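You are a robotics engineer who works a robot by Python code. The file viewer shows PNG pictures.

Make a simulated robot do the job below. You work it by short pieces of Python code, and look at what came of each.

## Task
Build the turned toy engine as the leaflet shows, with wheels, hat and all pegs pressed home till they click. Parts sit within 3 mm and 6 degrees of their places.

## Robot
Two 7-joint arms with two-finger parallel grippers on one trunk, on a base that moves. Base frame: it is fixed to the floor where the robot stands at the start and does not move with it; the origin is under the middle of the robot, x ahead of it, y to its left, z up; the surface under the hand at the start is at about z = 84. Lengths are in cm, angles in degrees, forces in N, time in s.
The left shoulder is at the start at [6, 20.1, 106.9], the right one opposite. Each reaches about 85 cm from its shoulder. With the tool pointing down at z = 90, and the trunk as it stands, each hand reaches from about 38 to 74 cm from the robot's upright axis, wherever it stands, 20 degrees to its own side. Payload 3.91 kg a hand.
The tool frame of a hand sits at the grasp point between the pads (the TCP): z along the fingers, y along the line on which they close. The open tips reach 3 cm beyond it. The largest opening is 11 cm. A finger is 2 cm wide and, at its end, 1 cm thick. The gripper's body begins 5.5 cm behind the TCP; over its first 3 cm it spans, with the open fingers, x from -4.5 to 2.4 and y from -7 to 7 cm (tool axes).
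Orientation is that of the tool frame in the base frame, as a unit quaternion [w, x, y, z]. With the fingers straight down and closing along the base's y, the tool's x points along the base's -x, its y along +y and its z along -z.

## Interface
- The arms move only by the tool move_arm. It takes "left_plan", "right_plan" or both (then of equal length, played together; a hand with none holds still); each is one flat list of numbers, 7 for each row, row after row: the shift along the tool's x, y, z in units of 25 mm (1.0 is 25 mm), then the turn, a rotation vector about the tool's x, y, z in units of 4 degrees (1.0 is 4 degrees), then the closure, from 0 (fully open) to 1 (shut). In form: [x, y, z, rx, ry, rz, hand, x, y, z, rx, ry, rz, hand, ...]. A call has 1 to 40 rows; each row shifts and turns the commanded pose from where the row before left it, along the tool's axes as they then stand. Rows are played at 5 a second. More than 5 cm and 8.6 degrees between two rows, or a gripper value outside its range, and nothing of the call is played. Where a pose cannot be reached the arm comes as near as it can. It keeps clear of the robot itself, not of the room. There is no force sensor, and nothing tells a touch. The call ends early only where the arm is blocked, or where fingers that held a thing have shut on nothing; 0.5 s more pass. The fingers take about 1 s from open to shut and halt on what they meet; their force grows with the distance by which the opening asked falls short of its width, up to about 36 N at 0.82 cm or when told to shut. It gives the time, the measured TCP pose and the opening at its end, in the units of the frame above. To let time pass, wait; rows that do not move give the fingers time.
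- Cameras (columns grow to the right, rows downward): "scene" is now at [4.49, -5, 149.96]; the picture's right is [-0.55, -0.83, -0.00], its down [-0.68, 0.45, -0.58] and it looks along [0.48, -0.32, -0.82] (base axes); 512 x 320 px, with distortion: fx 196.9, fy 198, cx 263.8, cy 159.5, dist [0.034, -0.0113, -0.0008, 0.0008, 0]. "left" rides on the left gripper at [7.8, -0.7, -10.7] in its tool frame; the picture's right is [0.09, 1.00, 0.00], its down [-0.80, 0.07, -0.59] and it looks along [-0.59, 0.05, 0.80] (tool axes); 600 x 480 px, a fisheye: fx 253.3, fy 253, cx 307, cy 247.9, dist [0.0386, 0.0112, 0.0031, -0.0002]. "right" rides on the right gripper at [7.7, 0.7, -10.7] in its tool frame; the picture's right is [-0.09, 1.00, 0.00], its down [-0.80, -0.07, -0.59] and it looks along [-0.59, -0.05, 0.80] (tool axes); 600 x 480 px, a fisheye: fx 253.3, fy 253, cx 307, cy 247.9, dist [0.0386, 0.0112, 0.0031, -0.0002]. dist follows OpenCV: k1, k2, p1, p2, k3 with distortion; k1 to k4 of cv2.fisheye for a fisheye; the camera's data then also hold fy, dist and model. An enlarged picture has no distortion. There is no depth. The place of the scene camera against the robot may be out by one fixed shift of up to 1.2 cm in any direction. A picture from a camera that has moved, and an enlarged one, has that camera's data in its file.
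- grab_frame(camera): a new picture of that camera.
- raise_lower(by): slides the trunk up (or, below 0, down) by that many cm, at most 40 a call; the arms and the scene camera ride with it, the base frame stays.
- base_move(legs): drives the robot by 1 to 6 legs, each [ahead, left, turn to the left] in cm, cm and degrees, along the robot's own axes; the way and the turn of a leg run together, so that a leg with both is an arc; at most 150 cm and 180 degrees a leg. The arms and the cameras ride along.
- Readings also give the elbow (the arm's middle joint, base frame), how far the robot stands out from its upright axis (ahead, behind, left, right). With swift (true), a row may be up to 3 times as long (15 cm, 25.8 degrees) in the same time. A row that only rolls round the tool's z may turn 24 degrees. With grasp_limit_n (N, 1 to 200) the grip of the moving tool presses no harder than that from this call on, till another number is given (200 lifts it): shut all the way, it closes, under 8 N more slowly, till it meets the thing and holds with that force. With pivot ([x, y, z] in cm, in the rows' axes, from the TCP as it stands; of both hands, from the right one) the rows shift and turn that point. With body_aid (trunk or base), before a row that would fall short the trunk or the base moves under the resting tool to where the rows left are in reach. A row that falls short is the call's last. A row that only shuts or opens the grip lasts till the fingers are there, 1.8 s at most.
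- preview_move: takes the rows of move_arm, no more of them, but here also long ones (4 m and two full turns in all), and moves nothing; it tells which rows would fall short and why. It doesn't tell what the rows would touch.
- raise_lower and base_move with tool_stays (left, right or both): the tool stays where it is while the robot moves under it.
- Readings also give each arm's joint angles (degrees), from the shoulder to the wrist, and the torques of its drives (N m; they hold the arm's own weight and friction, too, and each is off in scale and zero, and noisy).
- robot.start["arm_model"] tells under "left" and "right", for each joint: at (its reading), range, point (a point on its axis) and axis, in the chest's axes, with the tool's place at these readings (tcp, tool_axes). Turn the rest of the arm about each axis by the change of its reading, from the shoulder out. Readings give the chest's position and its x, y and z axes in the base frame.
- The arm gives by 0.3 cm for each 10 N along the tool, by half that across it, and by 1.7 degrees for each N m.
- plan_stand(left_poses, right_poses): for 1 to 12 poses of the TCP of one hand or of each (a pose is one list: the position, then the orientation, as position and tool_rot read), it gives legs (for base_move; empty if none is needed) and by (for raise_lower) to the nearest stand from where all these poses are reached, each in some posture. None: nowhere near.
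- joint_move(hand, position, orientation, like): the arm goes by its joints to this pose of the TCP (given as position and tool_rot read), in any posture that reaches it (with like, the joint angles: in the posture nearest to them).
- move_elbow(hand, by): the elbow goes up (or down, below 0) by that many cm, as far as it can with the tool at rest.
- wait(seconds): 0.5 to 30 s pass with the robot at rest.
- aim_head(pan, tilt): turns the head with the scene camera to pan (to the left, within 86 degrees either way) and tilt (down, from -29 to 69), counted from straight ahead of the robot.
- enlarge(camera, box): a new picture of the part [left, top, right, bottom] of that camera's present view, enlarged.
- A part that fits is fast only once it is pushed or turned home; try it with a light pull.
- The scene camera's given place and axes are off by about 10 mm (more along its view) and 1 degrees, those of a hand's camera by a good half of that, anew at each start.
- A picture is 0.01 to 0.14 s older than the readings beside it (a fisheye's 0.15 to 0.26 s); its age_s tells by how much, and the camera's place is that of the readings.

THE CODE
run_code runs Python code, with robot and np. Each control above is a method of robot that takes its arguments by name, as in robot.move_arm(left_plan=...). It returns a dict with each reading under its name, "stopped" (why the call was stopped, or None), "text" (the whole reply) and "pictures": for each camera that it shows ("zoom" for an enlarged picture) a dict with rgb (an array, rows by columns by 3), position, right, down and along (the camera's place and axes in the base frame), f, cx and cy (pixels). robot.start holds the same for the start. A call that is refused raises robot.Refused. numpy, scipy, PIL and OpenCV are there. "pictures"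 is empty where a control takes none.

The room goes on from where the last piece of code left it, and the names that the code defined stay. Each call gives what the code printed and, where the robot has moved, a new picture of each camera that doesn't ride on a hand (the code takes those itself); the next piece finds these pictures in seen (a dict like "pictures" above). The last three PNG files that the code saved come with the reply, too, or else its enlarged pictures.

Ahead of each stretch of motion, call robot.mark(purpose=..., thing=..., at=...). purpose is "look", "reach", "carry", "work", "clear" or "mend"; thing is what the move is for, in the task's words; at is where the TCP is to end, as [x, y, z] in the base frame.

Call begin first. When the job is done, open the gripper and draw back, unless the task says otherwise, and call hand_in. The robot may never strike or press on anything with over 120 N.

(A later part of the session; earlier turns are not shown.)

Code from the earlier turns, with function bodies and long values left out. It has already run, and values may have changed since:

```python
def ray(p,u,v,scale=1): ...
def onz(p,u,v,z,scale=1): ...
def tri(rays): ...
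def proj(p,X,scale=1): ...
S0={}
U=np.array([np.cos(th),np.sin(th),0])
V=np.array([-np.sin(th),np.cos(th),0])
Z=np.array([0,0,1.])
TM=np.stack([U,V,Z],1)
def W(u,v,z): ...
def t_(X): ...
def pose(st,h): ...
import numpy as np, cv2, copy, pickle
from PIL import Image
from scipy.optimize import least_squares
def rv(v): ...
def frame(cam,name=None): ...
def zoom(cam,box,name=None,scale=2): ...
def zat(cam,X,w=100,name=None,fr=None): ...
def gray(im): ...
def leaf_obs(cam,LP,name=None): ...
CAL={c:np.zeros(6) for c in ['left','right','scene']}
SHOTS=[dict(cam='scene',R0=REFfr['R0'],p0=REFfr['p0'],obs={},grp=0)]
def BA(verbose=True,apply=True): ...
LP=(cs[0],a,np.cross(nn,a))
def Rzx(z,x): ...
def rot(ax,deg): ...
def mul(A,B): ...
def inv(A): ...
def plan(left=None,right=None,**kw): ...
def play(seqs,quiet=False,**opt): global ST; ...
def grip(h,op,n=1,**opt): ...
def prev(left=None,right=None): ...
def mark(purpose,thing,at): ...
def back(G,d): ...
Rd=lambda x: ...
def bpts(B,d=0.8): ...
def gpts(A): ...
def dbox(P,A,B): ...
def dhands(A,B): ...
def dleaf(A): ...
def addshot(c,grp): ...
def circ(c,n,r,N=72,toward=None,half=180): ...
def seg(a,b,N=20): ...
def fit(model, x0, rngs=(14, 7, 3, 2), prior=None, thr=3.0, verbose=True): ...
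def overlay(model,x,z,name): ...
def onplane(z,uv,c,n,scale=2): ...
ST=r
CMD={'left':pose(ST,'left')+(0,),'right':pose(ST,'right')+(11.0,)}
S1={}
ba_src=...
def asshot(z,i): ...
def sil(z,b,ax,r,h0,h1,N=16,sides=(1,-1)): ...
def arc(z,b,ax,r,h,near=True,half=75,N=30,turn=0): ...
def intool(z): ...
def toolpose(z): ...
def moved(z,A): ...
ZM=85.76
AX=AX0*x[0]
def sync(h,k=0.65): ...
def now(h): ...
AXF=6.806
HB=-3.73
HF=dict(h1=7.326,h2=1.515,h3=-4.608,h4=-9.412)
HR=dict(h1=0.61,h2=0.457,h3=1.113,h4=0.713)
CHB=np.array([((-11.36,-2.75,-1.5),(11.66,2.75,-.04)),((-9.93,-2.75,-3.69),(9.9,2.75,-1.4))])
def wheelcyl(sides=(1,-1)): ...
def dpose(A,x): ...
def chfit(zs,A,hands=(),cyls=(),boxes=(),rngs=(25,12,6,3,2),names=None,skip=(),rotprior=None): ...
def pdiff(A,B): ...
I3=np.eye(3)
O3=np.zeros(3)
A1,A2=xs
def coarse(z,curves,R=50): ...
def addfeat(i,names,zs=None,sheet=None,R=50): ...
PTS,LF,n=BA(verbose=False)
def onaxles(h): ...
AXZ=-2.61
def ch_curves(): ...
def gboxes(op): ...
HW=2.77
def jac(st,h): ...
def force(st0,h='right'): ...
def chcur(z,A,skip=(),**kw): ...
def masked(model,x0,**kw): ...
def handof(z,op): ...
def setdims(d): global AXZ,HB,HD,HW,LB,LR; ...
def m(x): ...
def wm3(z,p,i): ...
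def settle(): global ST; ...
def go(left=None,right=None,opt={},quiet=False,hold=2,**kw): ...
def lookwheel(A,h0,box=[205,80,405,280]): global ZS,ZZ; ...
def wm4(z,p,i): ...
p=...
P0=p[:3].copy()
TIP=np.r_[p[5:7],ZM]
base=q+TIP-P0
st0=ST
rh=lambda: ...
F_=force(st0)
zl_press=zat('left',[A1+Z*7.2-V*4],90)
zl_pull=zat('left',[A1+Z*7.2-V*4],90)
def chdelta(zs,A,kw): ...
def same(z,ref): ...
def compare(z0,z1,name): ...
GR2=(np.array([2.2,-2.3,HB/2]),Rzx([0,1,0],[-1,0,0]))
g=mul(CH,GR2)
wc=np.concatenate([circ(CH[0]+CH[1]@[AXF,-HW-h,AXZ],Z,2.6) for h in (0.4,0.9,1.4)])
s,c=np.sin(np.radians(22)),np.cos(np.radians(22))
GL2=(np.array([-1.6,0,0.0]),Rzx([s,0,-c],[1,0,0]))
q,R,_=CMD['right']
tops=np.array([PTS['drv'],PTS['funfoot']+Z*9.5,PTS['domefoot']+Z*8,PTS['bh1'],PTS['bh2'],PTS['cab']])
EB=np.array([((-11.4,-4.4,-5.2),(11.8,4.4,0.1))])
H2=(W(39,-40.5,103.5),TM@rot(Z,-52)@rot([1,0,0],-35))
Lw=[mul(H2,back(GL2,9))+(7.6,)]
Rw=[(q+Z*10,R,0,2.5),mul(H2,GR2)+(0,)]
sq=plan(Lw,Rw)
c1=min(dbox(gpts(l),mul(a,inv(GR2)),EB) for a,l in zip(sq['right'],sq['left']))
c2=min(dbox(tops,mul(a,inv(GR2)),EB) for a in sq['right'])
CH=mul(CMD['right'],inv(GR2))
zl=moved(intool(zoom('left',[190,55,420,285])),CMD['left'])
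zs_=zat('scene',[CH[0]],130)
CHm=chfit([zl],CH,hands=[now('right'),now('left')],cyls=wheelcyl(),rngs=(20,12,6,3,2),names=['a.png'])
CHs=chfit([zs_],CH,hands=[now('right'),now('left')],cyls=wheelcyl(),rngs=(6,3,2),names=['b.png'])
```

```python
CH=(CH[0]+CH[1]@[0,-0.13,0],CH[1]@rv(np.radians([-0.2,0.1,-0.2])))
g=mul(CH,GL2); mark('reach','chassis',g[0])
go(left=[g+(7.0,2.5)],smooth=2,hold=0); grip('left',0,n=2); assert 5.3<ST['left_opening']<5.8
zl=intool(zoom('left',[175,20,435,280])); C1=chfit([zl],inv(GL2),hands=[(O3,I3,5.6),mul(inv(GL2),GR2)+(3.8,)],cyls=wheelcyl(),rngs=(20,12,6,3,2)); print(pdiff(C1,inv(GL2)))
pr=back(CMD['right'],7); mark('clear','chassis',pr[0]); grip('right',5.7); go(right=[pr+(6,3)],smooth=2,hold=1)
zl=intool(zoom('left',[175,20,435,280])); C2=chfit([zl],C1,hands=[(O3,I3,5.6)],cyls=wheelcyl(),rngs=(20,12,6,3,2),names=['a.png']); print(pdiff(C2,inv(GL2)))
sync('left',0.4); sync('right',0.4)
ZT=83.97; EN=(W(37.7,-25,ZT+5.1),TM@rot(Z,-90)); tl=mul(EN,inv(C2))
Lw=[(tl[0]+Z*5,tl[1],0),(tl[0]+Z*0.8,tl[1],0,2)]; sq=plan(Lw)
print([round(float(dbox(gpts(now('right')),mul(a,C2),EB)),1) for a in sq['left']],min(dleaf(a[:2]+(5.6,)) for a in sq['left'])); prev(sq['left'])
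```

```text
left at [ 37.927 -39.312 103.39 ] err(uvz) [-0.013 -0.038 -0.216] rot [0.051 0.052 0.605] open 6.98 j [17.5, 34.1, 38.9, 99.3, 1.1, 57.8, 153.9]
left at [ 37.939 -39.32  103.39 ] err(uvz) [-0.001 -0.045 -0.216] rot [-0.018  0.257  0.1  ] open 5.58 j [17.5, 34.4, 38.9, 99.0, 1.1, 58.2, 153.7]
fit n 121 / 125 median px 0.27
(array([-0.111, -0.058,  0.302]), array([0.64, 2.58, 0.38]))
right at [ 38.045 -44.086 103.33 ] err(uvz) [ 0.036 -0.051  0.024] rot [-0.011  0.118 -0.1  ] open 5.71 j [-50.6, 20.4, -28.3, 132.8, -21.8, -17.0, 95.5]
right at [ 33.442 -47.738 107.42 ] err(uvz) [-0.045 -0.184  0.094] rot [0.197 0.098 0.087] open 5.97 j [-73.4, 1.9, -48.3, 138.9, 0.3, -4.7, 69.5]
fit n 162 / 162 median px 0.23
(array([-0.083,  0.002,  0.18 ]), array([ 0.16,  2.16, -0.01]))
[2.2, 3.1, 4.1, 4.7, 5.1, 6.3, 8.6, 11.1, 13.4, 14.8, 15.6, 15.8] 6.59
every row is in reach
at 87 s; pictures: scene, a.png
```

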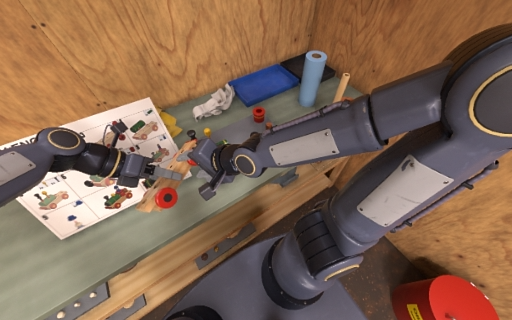

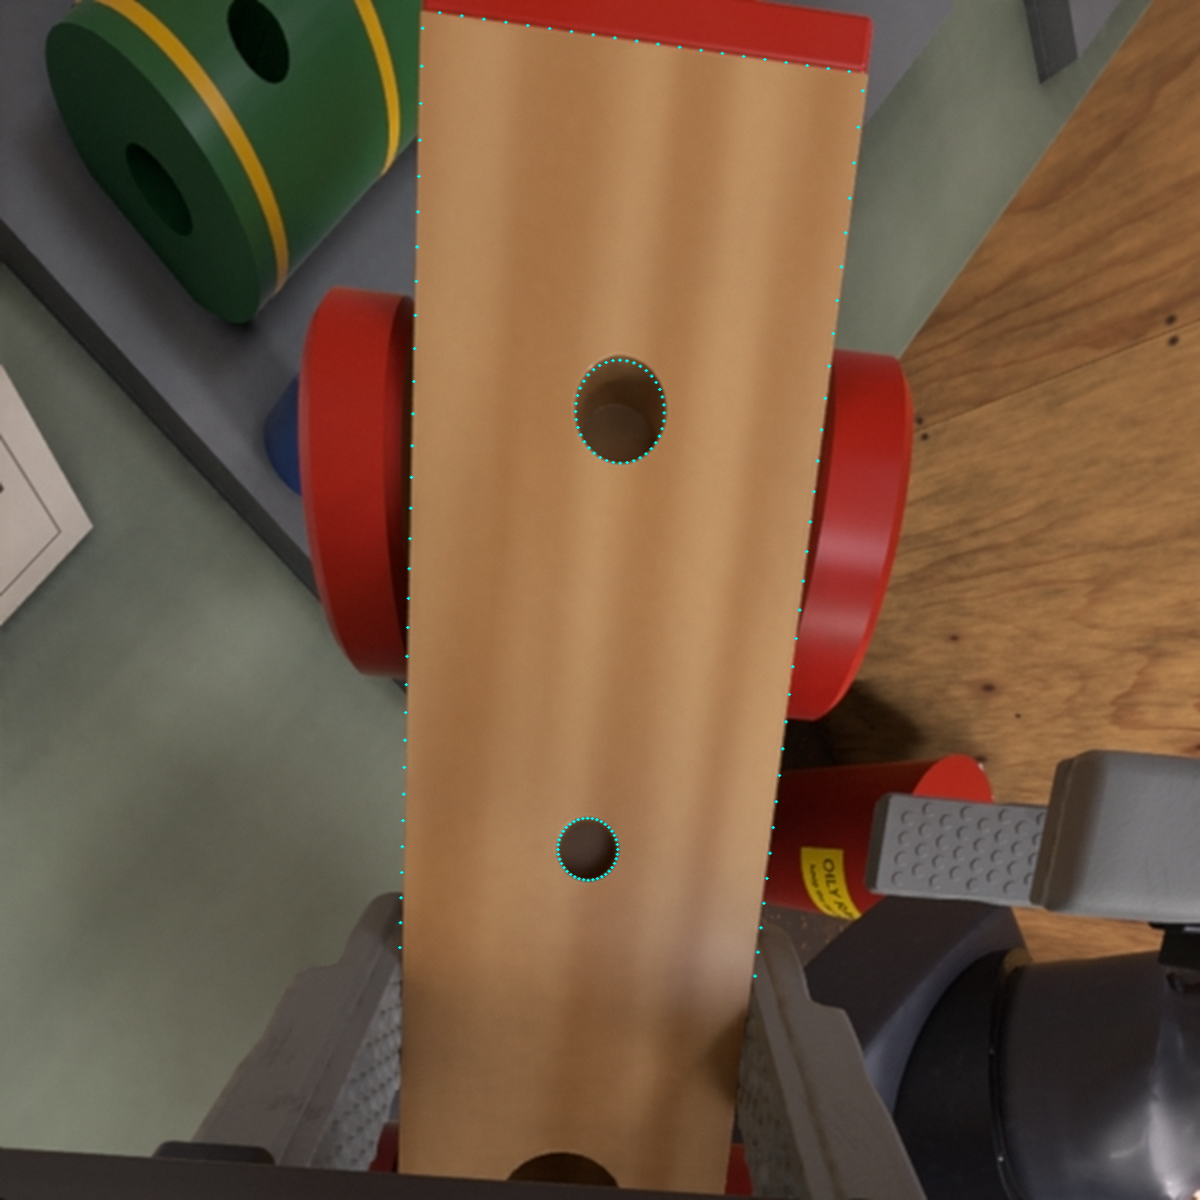

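```python
C2=chfit([zl],inv(GL2),hands=[(O3,I3,5.6)],cyls=wheelcyl(),rngs=(20,12,6,3,2),skip=('front',),rotprior=0.002); print(pdiff(C2,inv(GL2)))
print('buffer edge',C2[1].T@(onplane(zl,(640,41),C2[0],C2[1][:,2])-C2[0]))
fb=PTS['bh1']-PTS['bh2']; fb[2]=0; print(np.linalg.norm(fb)); fb/=np.linalg.norm(fb)
ob=(PTS['bh1']+PTS['bh2'])/2-fb*(HF['h1']+HF['h2'])/2; ob[2]=ZM; B0=(ob,Rzx(Z,fb))
ex,ey,ez=I3
BD=np.array([2.62,2.2,9.85,-1.35,9.0,4.25,-0.5,0.17,0.02,0.72]) # R, axis height, front, rear, bands, half width, band rise, front hole
def bmodel(z,B,D=None):
    R,hc,f1,f0,b1,b2,b3,hw,br,rh_=BD if D is None else D; ax=B[1][:,0]; c=B[0]+B[1][:,2]*hc; m=sil(z,c,ax,R,f0+.1,f1-.1,40); s=(z['position']-c)@ax
    for b in (b1,b2,b3): m+=arc(z,c,ax,R+br,b+hw,half=60)+arc(z,c,ax,R+br,b-hw,half=60)
    m+=arc(z,c,ax,R,f1,half=65)+arc(z,c,ax,R,f0,half=65)
    if s>f1+1.5: m+=arc(z,c,ax,R,f1,False,half=85)+[(z,circ(c+ax*f1,ax,rh_,30))]
    if s<f0-1.5: m+=arc(z,c,ax,R,f0,False,half=85)
    for k in ('h1','h2'):
        P=circ(np.array([HF[k],0,0]),ez,HR[k],36); P[:,2]=hc+np.sqrt(R*R-P[:,1]**2); m.append((z,P@B[1].T+B[0]))
    out=[]
    for _,C in m:
        h=(C-B[0])@B[1][:,2]; out.append((z,C-np.minimum(h,0)[:,None]*B[1][:,2]))
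    return out
vb=[asshot(S1['boil'],12),asshot(S1['a'],10),asshot(S0['p1_r'],2),asshot(S0['p1_s'],0)]
for z_,uvs in ((vb[2],[(848,745),(600,700),(340,690)]),):
    for uv in uvs: print(B0[1].T@(onz(z_,*uv,PTS['bh1'][2],2)-B0[0]))
print(B0[1].T@(tri([ray(vb[3],196,319,2),ray(vb[2],950,700,2)])[0]-B0[0]))
dv=PTS['drv'].copy(); dv[2]=ZM
mm=lambda x:sum([bmodel(z,dpose(B0,[x[0],x[1],0,0,0,x[2]]),x[3:]) for z in vb],[])
x0=np.r_[0,0,0,BD]; m=masked(mm,x0,hands=[handof(vb[0],3.0)],wcyls=[(dv,Z,1.4,0,7)])
overlay(m,x0,vb[2],'a.png')
```

```text
fit n 142 / 142 median px 0.22
(array([-0.089,  0.003, -0.018]), array([-0.  ,  0.1 , -0.05]))
buffer edge [11.213  0.093 -0.   ]
5.821391716309819
[9.068 0.111 4.82 ]
[4.41  0.515 4.82 ]
[-0.59   0.081  4.82 ]
[10.029 -0.046  2.239]
at 87 s; pictures: a.png
```

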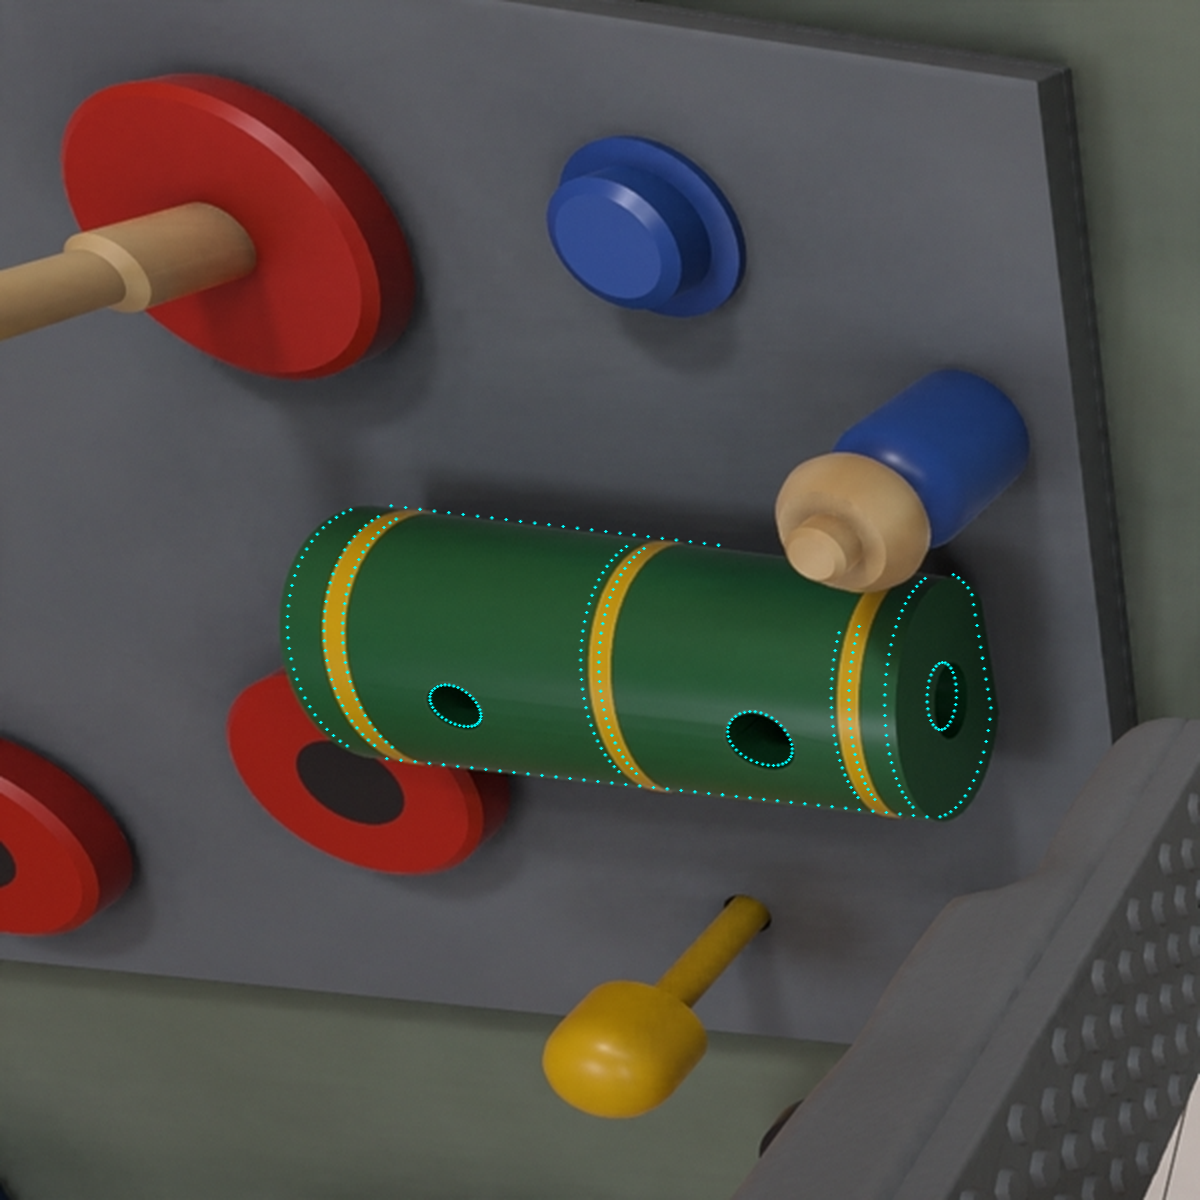

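```python
x0=np.r_[0,0,0,2.58,2.22,10.03,-1.42,9.15,4.42,-0.5,0.17,0.02,0.78]
x=fit(m,x0,(4,3,2)); print(x); BD=x[3:].copy(); B0=dpose(B0,[x[0],x[1],0,0,0,x[2]]); overlay(m,x,vb[2],'c.png')
_cc=ch_curves
def ch_curves(_f=_cc):
    C=_f(); C['front']=(seg([11.215,-2.6,0],[11.215,2.6,0],20),[np.array([0,0,1.])]); return C
GB=(np.array([4.2,0,4.1]),Rd([1,0,0])); gb=mul(B0,GB)
tl=mul(EN,inv(C2)); Lw=[(tl[0]+Z*5,tl[1],0),(tl[0]+Z*0.8,tl[1],0,2)]
Rw=[(gb[0]+Z*15-U*6,gb[1]@rot(Z,25),6.6),(gb[0]+Z*9,gb[1],6.6,3)]
sq=plan(Lw,Rw)
fun=PTS['funfoot'].copy(); fun[2]=ZM; dom=PTS['domefoot'].copy(); dom[2]=ZM
OBS=np.concatenate([circ(fun+Z*9.5,Z,1.7),circ(dom+Z*7.5,Z,1.4),circ(dv+Z*6,Z,1.3),[dv+Z*7]])
c1=min(dbox(gpts(r_),mul(a,C2),EB) for a,r_ in zip(sq['left'],sq['right'])); c2=min(dhands(a[:2]+(5.6,),r_) for a,r_ in zip(sq['left'],sq['right'])); c3=min(dbox(OBS,r_,gboxes(r_[2])) for r_ in sq['right']); c4=min(dleaf(r_) for r_ in sq['right'])
print(c1,c2,c3,c4,'at grasp',dbox(OBS,gb,gboxes(6.4)),dleaf(gb+(6.4,))); prev(sq['left'],sq['right']); assert min(c1,c2,c3,c4)>1.5
mark('look','chassis',CMD['left'][0]); ST=robot.aim_head(pan=3,tilt=54.7)
mark('carry','chassis',tl[0]); go(Lw,Rw); sync('left',0.4); sync('right',0.4)
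```

```text
fit n 1460 / 1470 median px 0.14
[-0.006 -0.009 -0.006  2.605  2.234 10.048 -1.478  9.146  4.435 -0.473  0.21   0.024  0.812]
2.0573720037519854 3.21 3.4736442617700565 7.28 at grasp 1.500379365742651 2.97
every row is in reach
left at [ 37.547 -23.443  90.01 ] err(uvz) [-0.15   0.046  0.124] rot [ 0.032 -0.093  0.327] open 5.58 j [37.9, 35.5, 36.6, 111.8, -28.1, 41.7, 105.3]
right at [ 50.853 -56.805  98.73 ] err(uvz) [-0.009  0.213 -0.13 ] rot [-0.161 -0.021  0.075] open 6.59 j [-43.2, 56.8, -59.7, 76.3, 28.2, 68.5, 77.7]
at 94 s; pictures: scene, c.png
```

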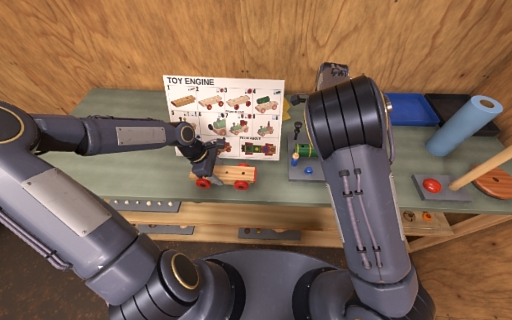

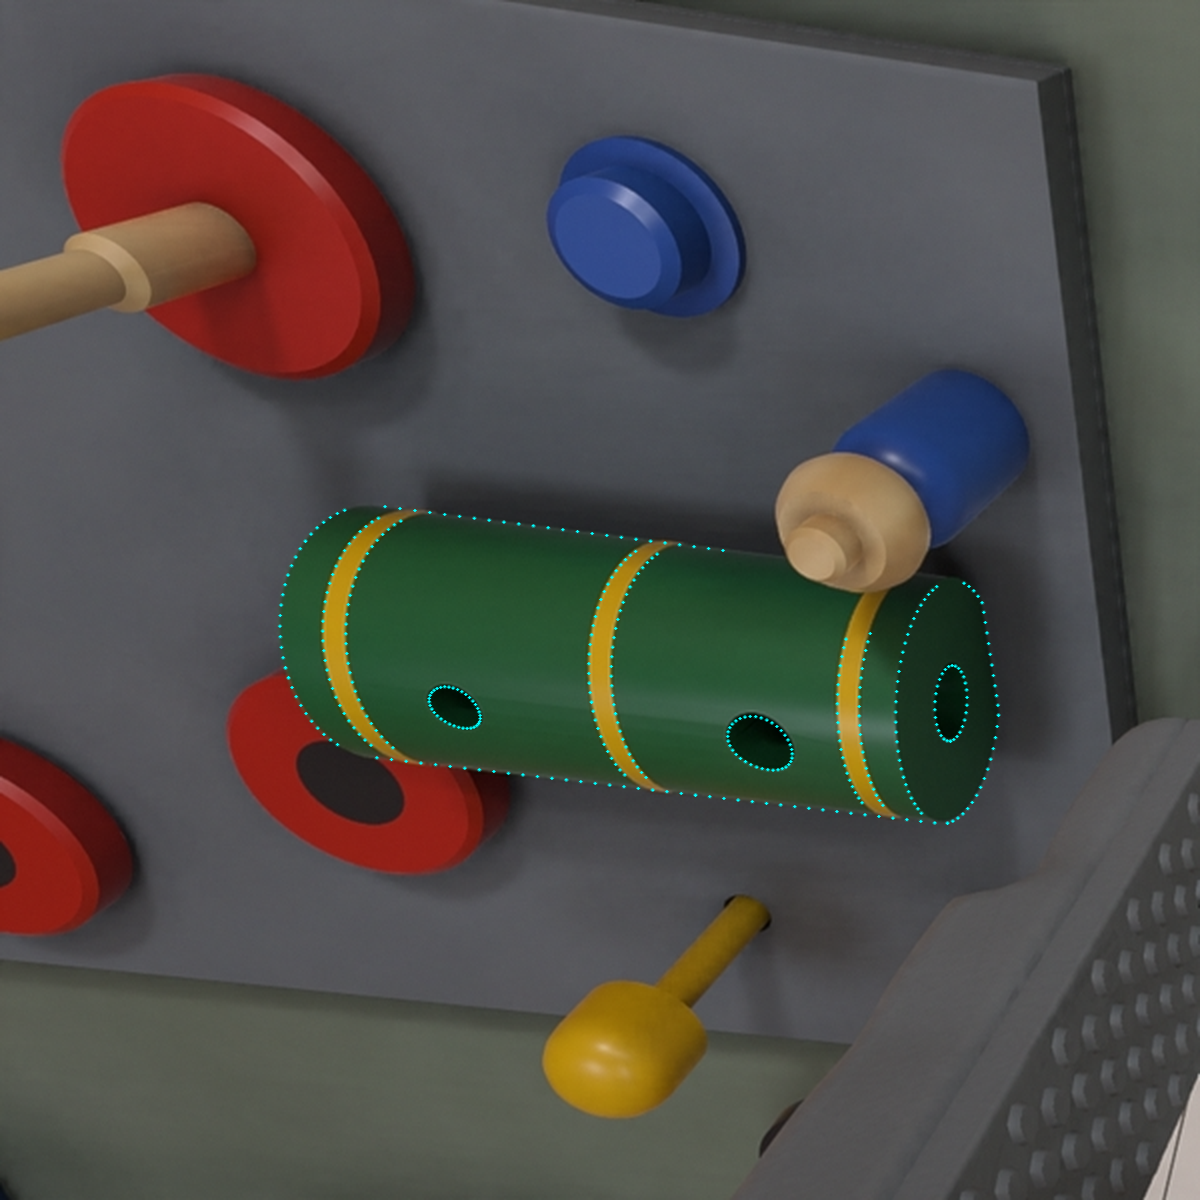

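```python
ba_src=ba_src.replace("(E/([SIG[0]]*3+[SIG[1]]*3)).ravel()","(E/([SIG[0]]*3+[SIG[1]]*3)/np.array([s.get('loose',1) for s in SHOTS])[:,None]).ravel()"); exec(ba_src)
for i in (3,6,12,13): SHOTS[i]['loose']=4
addshot('left',1); addshot('right',1); addfeat(len(SHOTS)-1,['bh1','bh2'],sheet='c.png',R=30)
PTS,LF,n=BA(verbose=False); print({c:(CAL[c][:3].round(3),np.degrees(CAL[c][3:]).round(3)) for c in CAL}); SC0=CAL['scene'].copy()
for k in ['c0_h2','wA','wB','axw1','bh1','bh2','cab','hat','drv','door','barrel','funfoot','domefoot']: print(k,t_(PTS[k]))
def recal_scene():
    fr,obs=leaf_obs('scene',LP); X=LF[[int(k[2:]) for k in obs]]; D=np.array(list(obs.values()))
    def res(c):
        Y=(X-fr['p0']-fr['R0']@c[:3])@(fr['R0']@rv(c[3:])); return np.r_[((Y/np.linalg.norm(Y,axis=1)[:,None]-D)/0.0005).ravel(),(c[3:]-SC0[3:])/0.001]
    s=least_squares(res,SC0,loss='soft_l1'); CAL['scene']=s.x; print(len(D),s.x[:3],np.degrees(s.x[3:]),np.sqrt(np.mean(s.fun**2)))
recal_scene()
CH=mul(CMD['left'],C2); zs_=zat('scene',[CH[0]-Z*2],85)
CHs=chfit([zs_],CH,hands=[now('left')],cyls=wheelcyl(),rngs=(8,4,2),names=['b.png']); print(pdiff(CHs,CH),pdiff(CHs,EN),pdiff(CH,EN))
zl=intool(zoom('left',[175,20,435,280])); C3=chfit([zl],C2,hands=[(O3,I3,5.6)],cyls=wheelcyl(),rngs=(12,6,3,2)); print(pdiff(C3,C2))
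zr=moved(intool(zoom('right',[195,60,415,280])),CMD['right'])
def bfit(zs,B,dof=6,name=None,rngs=(6,3,2),rp=0.002,**kw):
    z=zs[0]; m=masked(lambda x:bmodel(z,B),[0],**kw); s=coarse(z,[C for _,C in m(0)],30); P=B[0]+B[1]@[5,0,4]; B=(B[0]+onplane(z,proj(z,P)[0]+s,P,B[1][:,2],1)-P,B[1])
    m=masked(lambda x:sum([bmodel(z,dpose(B,x)) for z in zs],[]),np.zeros(6),**kw); x=fit(m,np.zeros(6),rngs,prior=lambda x:x[3:5]/rp)
    if name: overlay(m,x,zs[0],name)
    return dpose(B,x)
B1=bfit([zr],B0,name='a.png',hands=[now('right')]); print(pdiff(B1,B0))
```

```text
left shot 15 48
right shot 16 0
16 bh1 [-0.006 -0.082  0.   ] 0.641
16 bh2 [-0.035 -0.068  0.   ] 0.49
{'left': (array([0.542, 0.117, 0.181]), array([-0.29 , -0.181, -0.053])), 'right': (array([-0.446,  0.182, -0.177]), array([0.22 , 0.384, 0.115])), 'scene': (array([-1.051,  0.558, -0.011]), array([ 0.41 , -0.064, -0.569]))}
c0_h2 [50.849 21.409 87.644]
wA [ 55.391 -65.344  87.175]
wB [ 58.545 -74.81   87.268]
axw1 [ 43.503 -63.821  87.13 ]
bh1 [ 50.738 -53.979  90.525]
bh2 [ 50.861 -59.773  90.554]
cab [ 58.73  -82.539  90.771]
hat [ 42.401 -56.491  87.446]
drv [ 45.483 -51.107  92.591]
door [ 50.956 -75.467  87.319]
barrel [ 51.014 -83.054  88.771]
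funfoot [ 58.695 -52.128  85.838]
domefoot [ 58.885 -58.14   85.732]
185 [-1.007  0.343  0.135] [ 0.413 -0.089 -0.606] 0.16426115159914545
fit n 191 / 191 median px 0.08
(array([ 0.017,  0.097, -0.015]), array([ 0.31, -0.37, -0.25])) (array([-0.002,  0.076,  0.825]), array([ 0.35, -0.37, -0.15])) (array([-0.019, -0.021,  0.841]), array([0.04, 0.01, 0.1 ]))
fit n 162 / 162 median px 0.16
(array([ 0.016, -0.   , -0.081]), array([0.02, 0.09, 0.04]))
fit n 448 / 452 median px 0.13
(array([-0.139,  0.042, -0.167]), array([-0. , -0.1,  0.1]))
at 94 s; pictures: c.png, b.png, a.png
```

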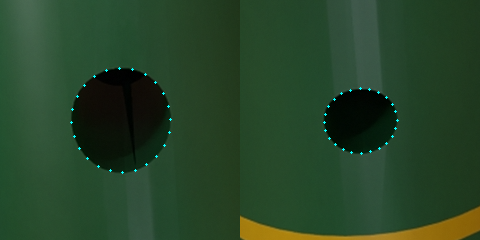

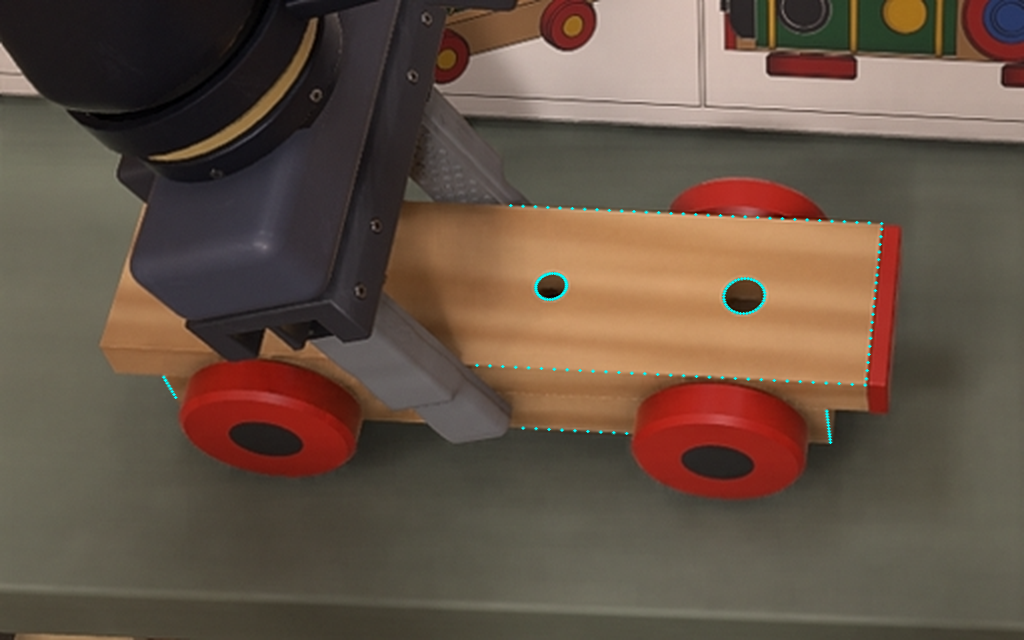

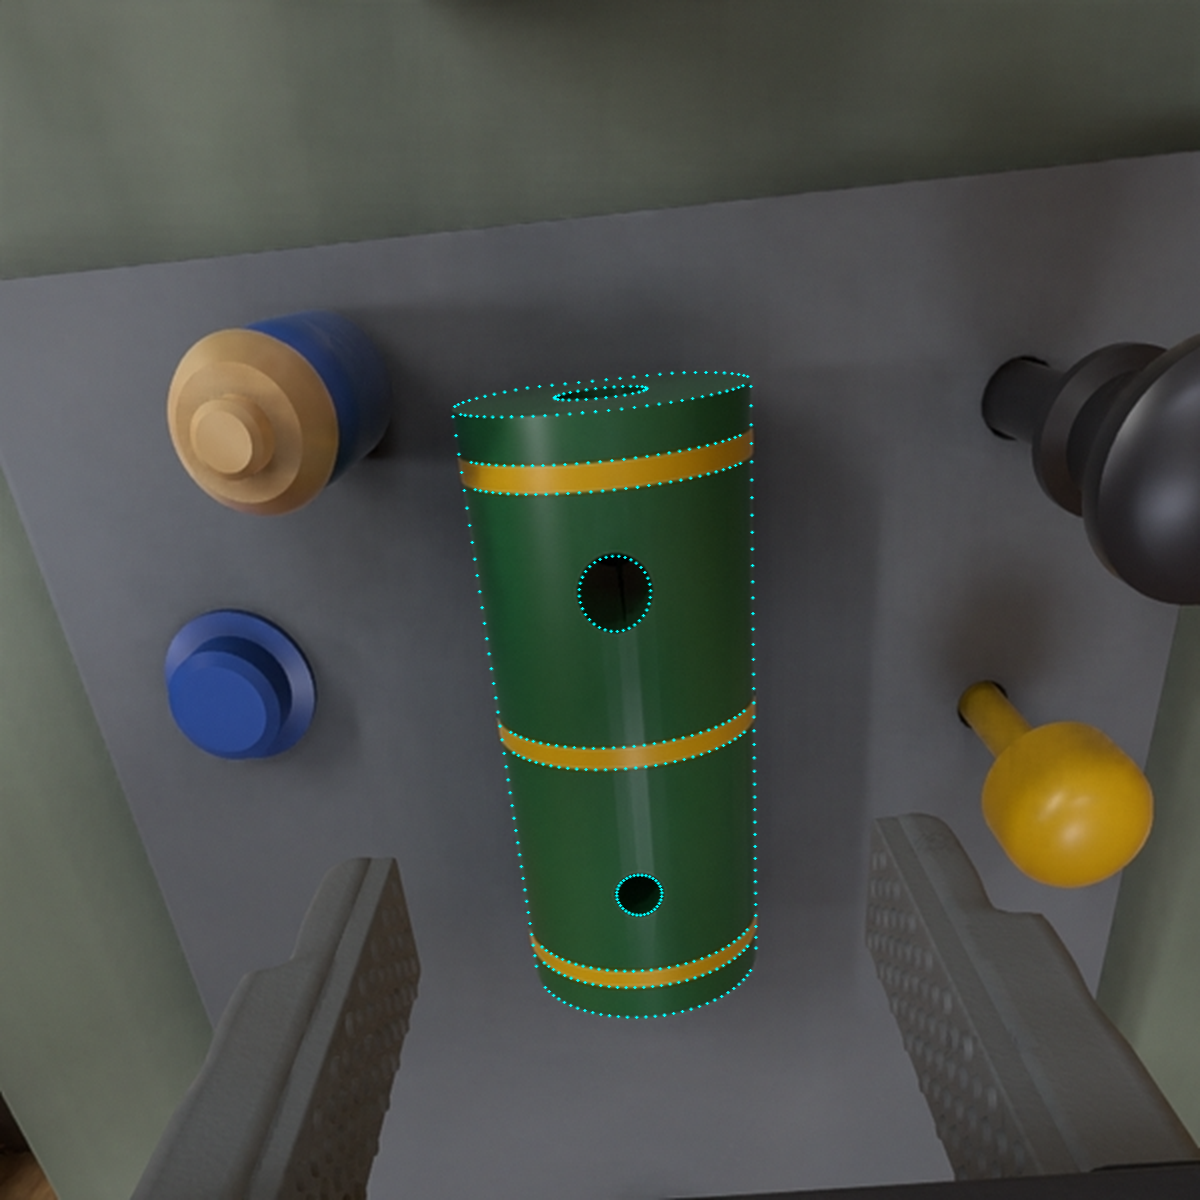

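```python
ZT=83.9; ZM=85.72
q,R,_=CMD['left']; st0=ST
go(left=[(q-Z*1.0,R,0,0.4)],smooth=1,hold=1); print(force(st0,'left'))
mark('clear','chassis',back(CMD['left'],5)[0]); grip('left',7.2,n=2); sync('left',0.4)
zl=moved(intool(zoom('left',[175,20,435,280])),CMD['left']); zs_=zat('scene',[EN[0]-Z*2],85)
def level(A): return A[0],Rzx(Z,A[1][:,0])
EN=chfit([zl],(EN[0]-Z*.07,EN[1]),hands=[now('left')],cyls=wheelcyl(),rngs=(20,12,6,3,2),rotprior=0.0005); E2=chfit([zs_],EN,hands=[now('left')],cyls=wheelcyl(),rngs=(8,4,2)); print(t_(EN[0]),t_(EN[1][:,0]),pdiff(E2,EN)); EN=level(EN)
lean=lambda a:Rzx([np.sin(np.radians(a)),0,-np.cos(np.radians(a))],[1,0,0])
GL3=(np.array([-12.53,0,0.17]),lean(68))
print('barrel',dhands(GL3+(5.6,),(np.array([-9.4,0,4.0]),Rd([1,0,0]),4.0)))
Lw=[mul(EN,back(GL2,5.5))+(7.2,2.5),mul(EN,(np.array([-14.5,0,4.2]),lean(64)))+(7.2,),mul(EN,back(GL3,3))+(7.2,2)]
sq=plan(Lw,smooth=2)
WP=np.concatenate([circ(np.array([t*AXF,s*(HW+h),AXZ]),ey,2.6) for t in (1,-1) for s in (1,-1) for h in (0.2,0.8,1.5)])@EN[1].T+EN[0]
c=[(round(float(dbox(gpts(a),EN,CHB)),1),round(float(dbox(WP,a,gboxes(a[2]))),1),dleaf(a)) for a in sq['left']]; print(c); assert np.min(c)>0.6
prev(sq['left']+[mul(EN,GL3)+(7,)])
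mark('reach','chassis',mul(EN,GL3)[0]); go(Lw,smooth=2); sync('left',0.4); print([t_(p) for p in jac(ST,'left')[1][3:]])
zl=moved(intool(zoom('left',[195,70,415,290])),CMD['left']); E3=chfit([zl],EN,hands=[now('left')],cyls=wheelcyl(),rngs=(20,12,6,3,2),rotprior=0.0005,names=['a.png']); print(pdiff(E3,EN))
```

```text
left at [ 37.481 -23.511  89.15 ] err(uvz) [-0.192 -0.041  0.224] rot [-0.008  0.089  0.103] open 5.58 j [37.4, 36.8, 35.5, 111.7, -28.8, 40.6, 105.4]
[-0.1  0.2  6.6]
left at [ 37.619 -23.569  88.95 ] err(uvz) [-0.053 -0.1    0.024] rot [-0.272  0.152  0.163] open 7.2 j [37.4, 36.9, 35.4, 111.7, -28.8, 40.5, 105.4]
fit n 176 / 176 median px 0.19
fit n 197 / 198 median px 0.07
[ 37.7   -25.006  88.924] [ 0.003 -1.    -0.   ] (array([-0.057,  0.036,  0.09 ]), array([ 0.04, -0.38, -0.33]))
barrel 0.69
[(0.8, 2.3, 5.8), (0.8, 2.2, 6.51), (1.3, 2.4, 7.45), (2.0, 2.4, 7.89), (2.0, 1.9, 7.91), (2.0, 1.7, 7.89), (2.0, 2.1, 7.9), (2.1, 2.9, 7.91), (2.0, 3.8, 7.28), (1.6, 4.0, 6.55), (1.5, 3.8, 5.9), (1.5, 3.7, 5.66)]
every row is in reach
left at [37.478 -9.567 90.38 ] err(uvz) [-0.18   0.127  0.162] rot [ 0.015 -0.051 -0.037] open 7.2 j [72.8, 59.0, 51.3, 82.8, -1.3, 79.3, 61.6]
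[array([ 10.363,   9.494, 113.7  ]), array([ 19.001,   9.524, 108.703]), array([37.364,  9.607, 98.066]), array([37.378,  3.108, 95.465]), array([37.426, -9.423, 90.442])]
fit n 369 / 370 median px 0.15
(array([0.078, 0.062, 0.1  ]), array([-0.01, -0.07,  0.05]))
at 99 s; pictures: scene, a.png
```

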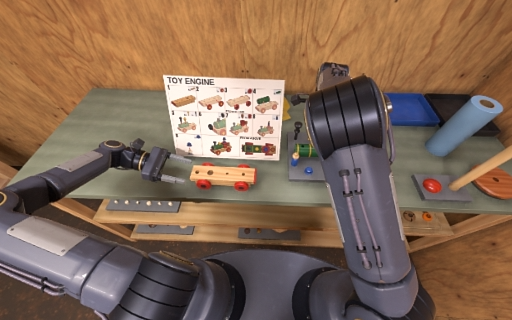

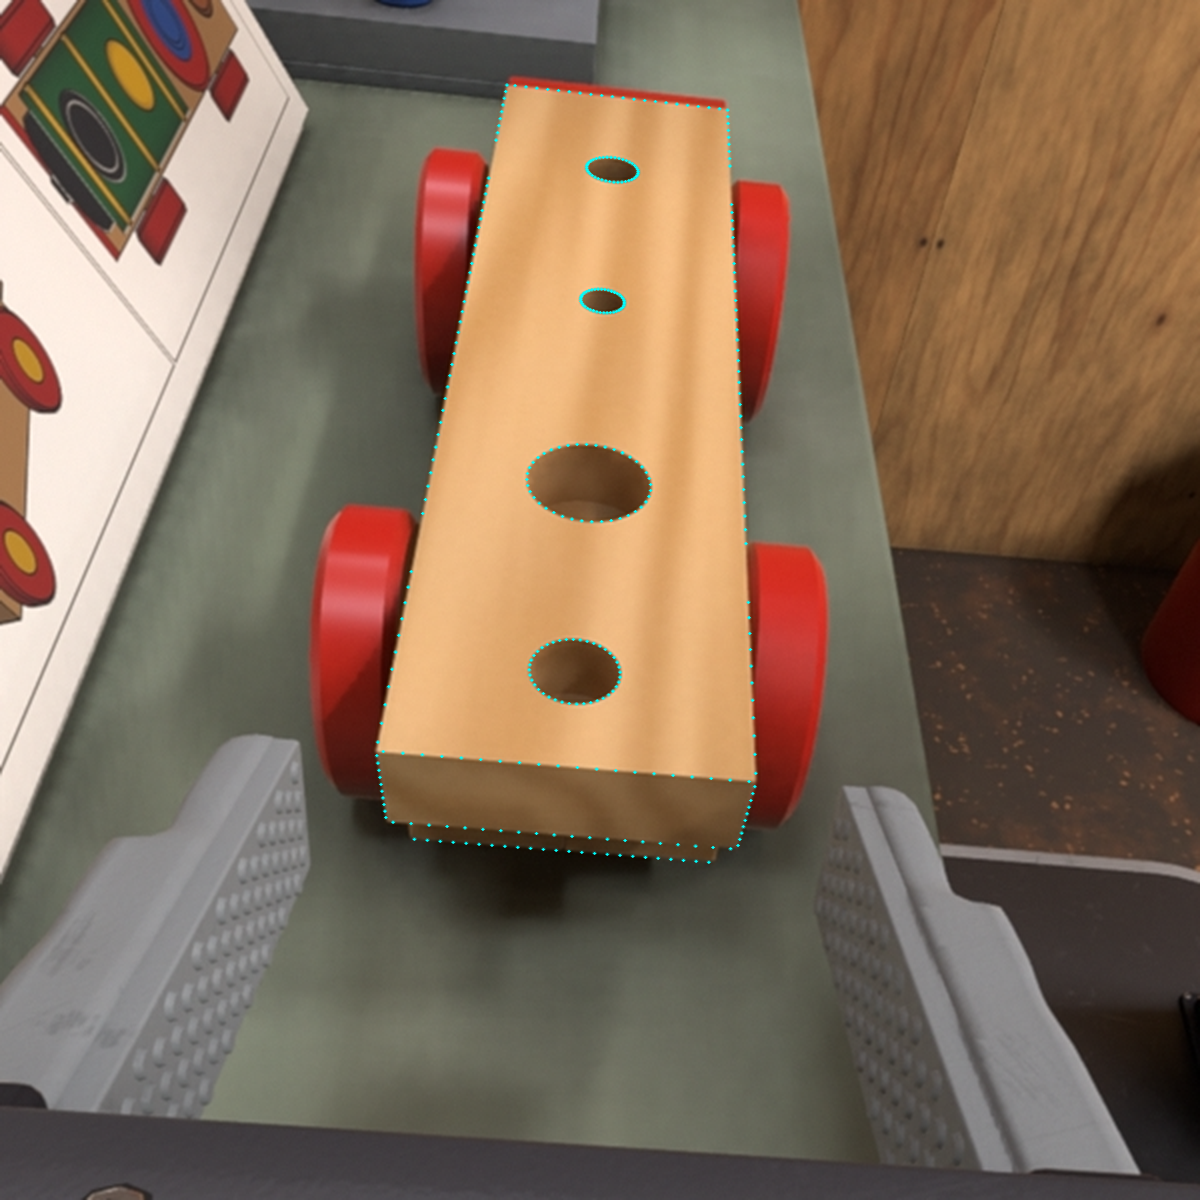

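```python
EN=level(E3); B1=level(B1); gb=mul(B1,GB)
mark('reach','boiler',gb[0])
go([mul(EN,GL3)+(6.6,2)],[gb+(6.4,2.5)],smooth=2,hold=0)
play({h:[CMD[h][:2]+(0,)]*2 for h in CMD}); sync('left',0.4); sync('right',0.4)
zl=moved(intool(zoom('left',[195,50,415,270])),CMD['left']); E3=chfit([zl],EN,hands=[now('left')],cyls=wheelcyl(),rngs=(20,12,6,3,2),names=['a.png']); print(pdiff(E3,EN))
zs_=zat('scene',[EN[0]-Z*2],85); E2=chfit([zs_],EN,hands=[now('left')],cyls=wheelcyl(),rngs=(8,4,2)); print(pdiff(E2,EN))
zr=intool(zoom('right',[185,45,425,285])); BinR=bfit([zr],inv(GB),name='b.png',hands=[(O3,I3,5.2)],rp=0.02); print(pdiff(BinR,inv(GB)))
q,R,_=CMD['right']; tg=mul(EN,inv(BinR))
Rw=[(q+Z*10.5,R,0,3),(W(42,-50,103),Rd(-U*0.8+V*0.6),0),(W(38.5,-38,101),Rd(-U*0.8-V*0.6),0),(tg[0]+Z*5,tg[1],0),(tg[0]+Z*1.0,tg[1],0,2)]
sq=plan(right=Rw); BB=np.array([((-1.5,-2.6,0),(10.1,2.6,4.9))])
bp=bpts(BB); LA=(LP[0],np.stack([LP[1],LP[2],np.cross(LP[1],LP[2])],1))
for a in sq['right']:
    Bw=mul(a,BinR); a=a[:2]+(5.2,); print(t_(a[0]),round(dbox(OBS,Bw,BB),1),round(dbox(bp@Bw[1].T+Bw[0],LA,np.array([((0,0,-3),(42,30,0))])),1),dleaf(a),dhands(a,now('left')))
prev(right=sq['right'])
```

```text
left at [ 37.697 -12.553  89.19 ] err(uvz) [-0.021  0.001 -0.004] rot [-0.294  0.07   0.005] open 6.57 j [71.3, 60.0, 50.4, 86.5, -1.2, 74.1, 61.8]
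right at [ 50.877 -56.984  89.67 ] err(uvz) [ 0.062  0.174 -0.023] rot [-0.321 -0.043 -0.02 ] open 6.59 j [-38.5, 64.2, -55.0, 80.3, 33.4, 57.1, 74.1]
left at [ 37.689 -12.524  89.22 ] err(uvz) [-0.028  0.03   0.026] rot [-0.094 -0.087  0.025] open 5.59 j [71.3, 59.8, 50.5, 86.6, -1.2, 74.0, 61.7]
right at [ 50.848 -57.033  89.65 ] err(uvz) [ 0.033  0.125 -0.043] rot [-0.3   -0.204 -0.11 ] open 5.12 j [-38.6, 64.1, -55.0, 80.6, 33.3, 56.7, 74.1]
fit n 339 / 339 median px 0.14
(array([-0.034, -0.025,  0.039]), array([ 0.05,  0.06, -0.29]))
fit n 342 / 343 median px 0.07
(array([-0.178,  0.037, -0.027]), array([ 0.28, -0.02, -0.5 ]))
fit n 292 / 292 median px 0.15
(array([-0.095,  0.011,  0.077]), array([ 0.45, -0.34,  0.11]))
[ 50.842 -57.089  90.259] 1.5 6.0 3.2 33.38
[ 50.842 -57.089  91.727] 1.4 6.0 3.87 33.87
[ 50.842 -57.089  94.098] 1.4 6.0 5.0 34.78
[ 50.784 -57.043  96.917] 1.7 5.9 6.45 35.99
[ 50.381 -56.72   99.034] 3.0 5.7 8.15 36.76
[ 49.594 -56.089 100.369] 3.7 5.6 8.63 37.01
[ 48.44  -55.163 100.956] 4.2 6.2 8.62 36.34
[ 47.191 -54.162 101.352] 4.6 7.4 8.29 35.48
[ 45.943 -53.161 101.749] 5.0 8.7 8.4 34.97
[ 44.694 -52.16  102.145] 5.4 9.5 8.97 34.77
[ 43.476 -51.153 102.521] 5.7 9.7 9.45 34.08
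[ 42.495 -50.094 102.74 ] 6.0 9.1 10.05 32.82
[ 41.791 -48.976 102.776] 6.0 8.3 10.67 31.56
[ 41.358 -47.8   102.633] 5.9 7.7 11.22 30.3
[ 41.01  -46.605 102.434] 5.7 7.5 11.76 29.07
[ 40.661 -45.411 102.235] 5.9 7.8 12.33 27.91
[ 40.313 -44.216 102.036] 6.6 8.3 12.92 26.83
[ 39.965 -43.022 101.837] 7.6 8.3 12.95 25.57
[ 39.616 -41.827 101.638] 8.7 8.4 12.7 24.36
[ 39.268 -40.633 101.439] 9.8 8.5 12.55 23.24
[ 38.926 -39.439 101.234] 10.9 8.7 12.42 22.22
[ 38.649 -38.247 100.975] 11.7 8.9 12.24 21.14
[ 38.448 -37.058 100.651] 12.1 9.0 12.0 20.04
[ 38.324 -35.871 100.262] 12.2 9.2 11.71 18.99
[ 38.226 -34.686  99.852] 12.3 9.4 11.44 17.99
[ 38.128 -33.5    99.441] 12.7 9.8 11.22 17.04
[ 38.031 -32.315  99.03 ] 13.2 10.1 11.05 16.14
[ 37.933 -31.133  98.614] 14.0 10.6 10.93 15.27
[ 37.855 -30.192  97.885] 14.7 10.7 10.68 14.43
[ 37.808 -29.615  96.68 ] 15.1 10.5 10.16 13.65
[ 37.79  -29.403  95.376] 15.3 9.9 9.53 13.13
[ 37.79  -29.403  94.398] 15.3 9.5 9.04 12.91
[ 37.79  -29.403  94.021] 15.3 9.3 8.86 12.85
every row is in reach
at 102 s; pictures: scene, a.png, b.png
```

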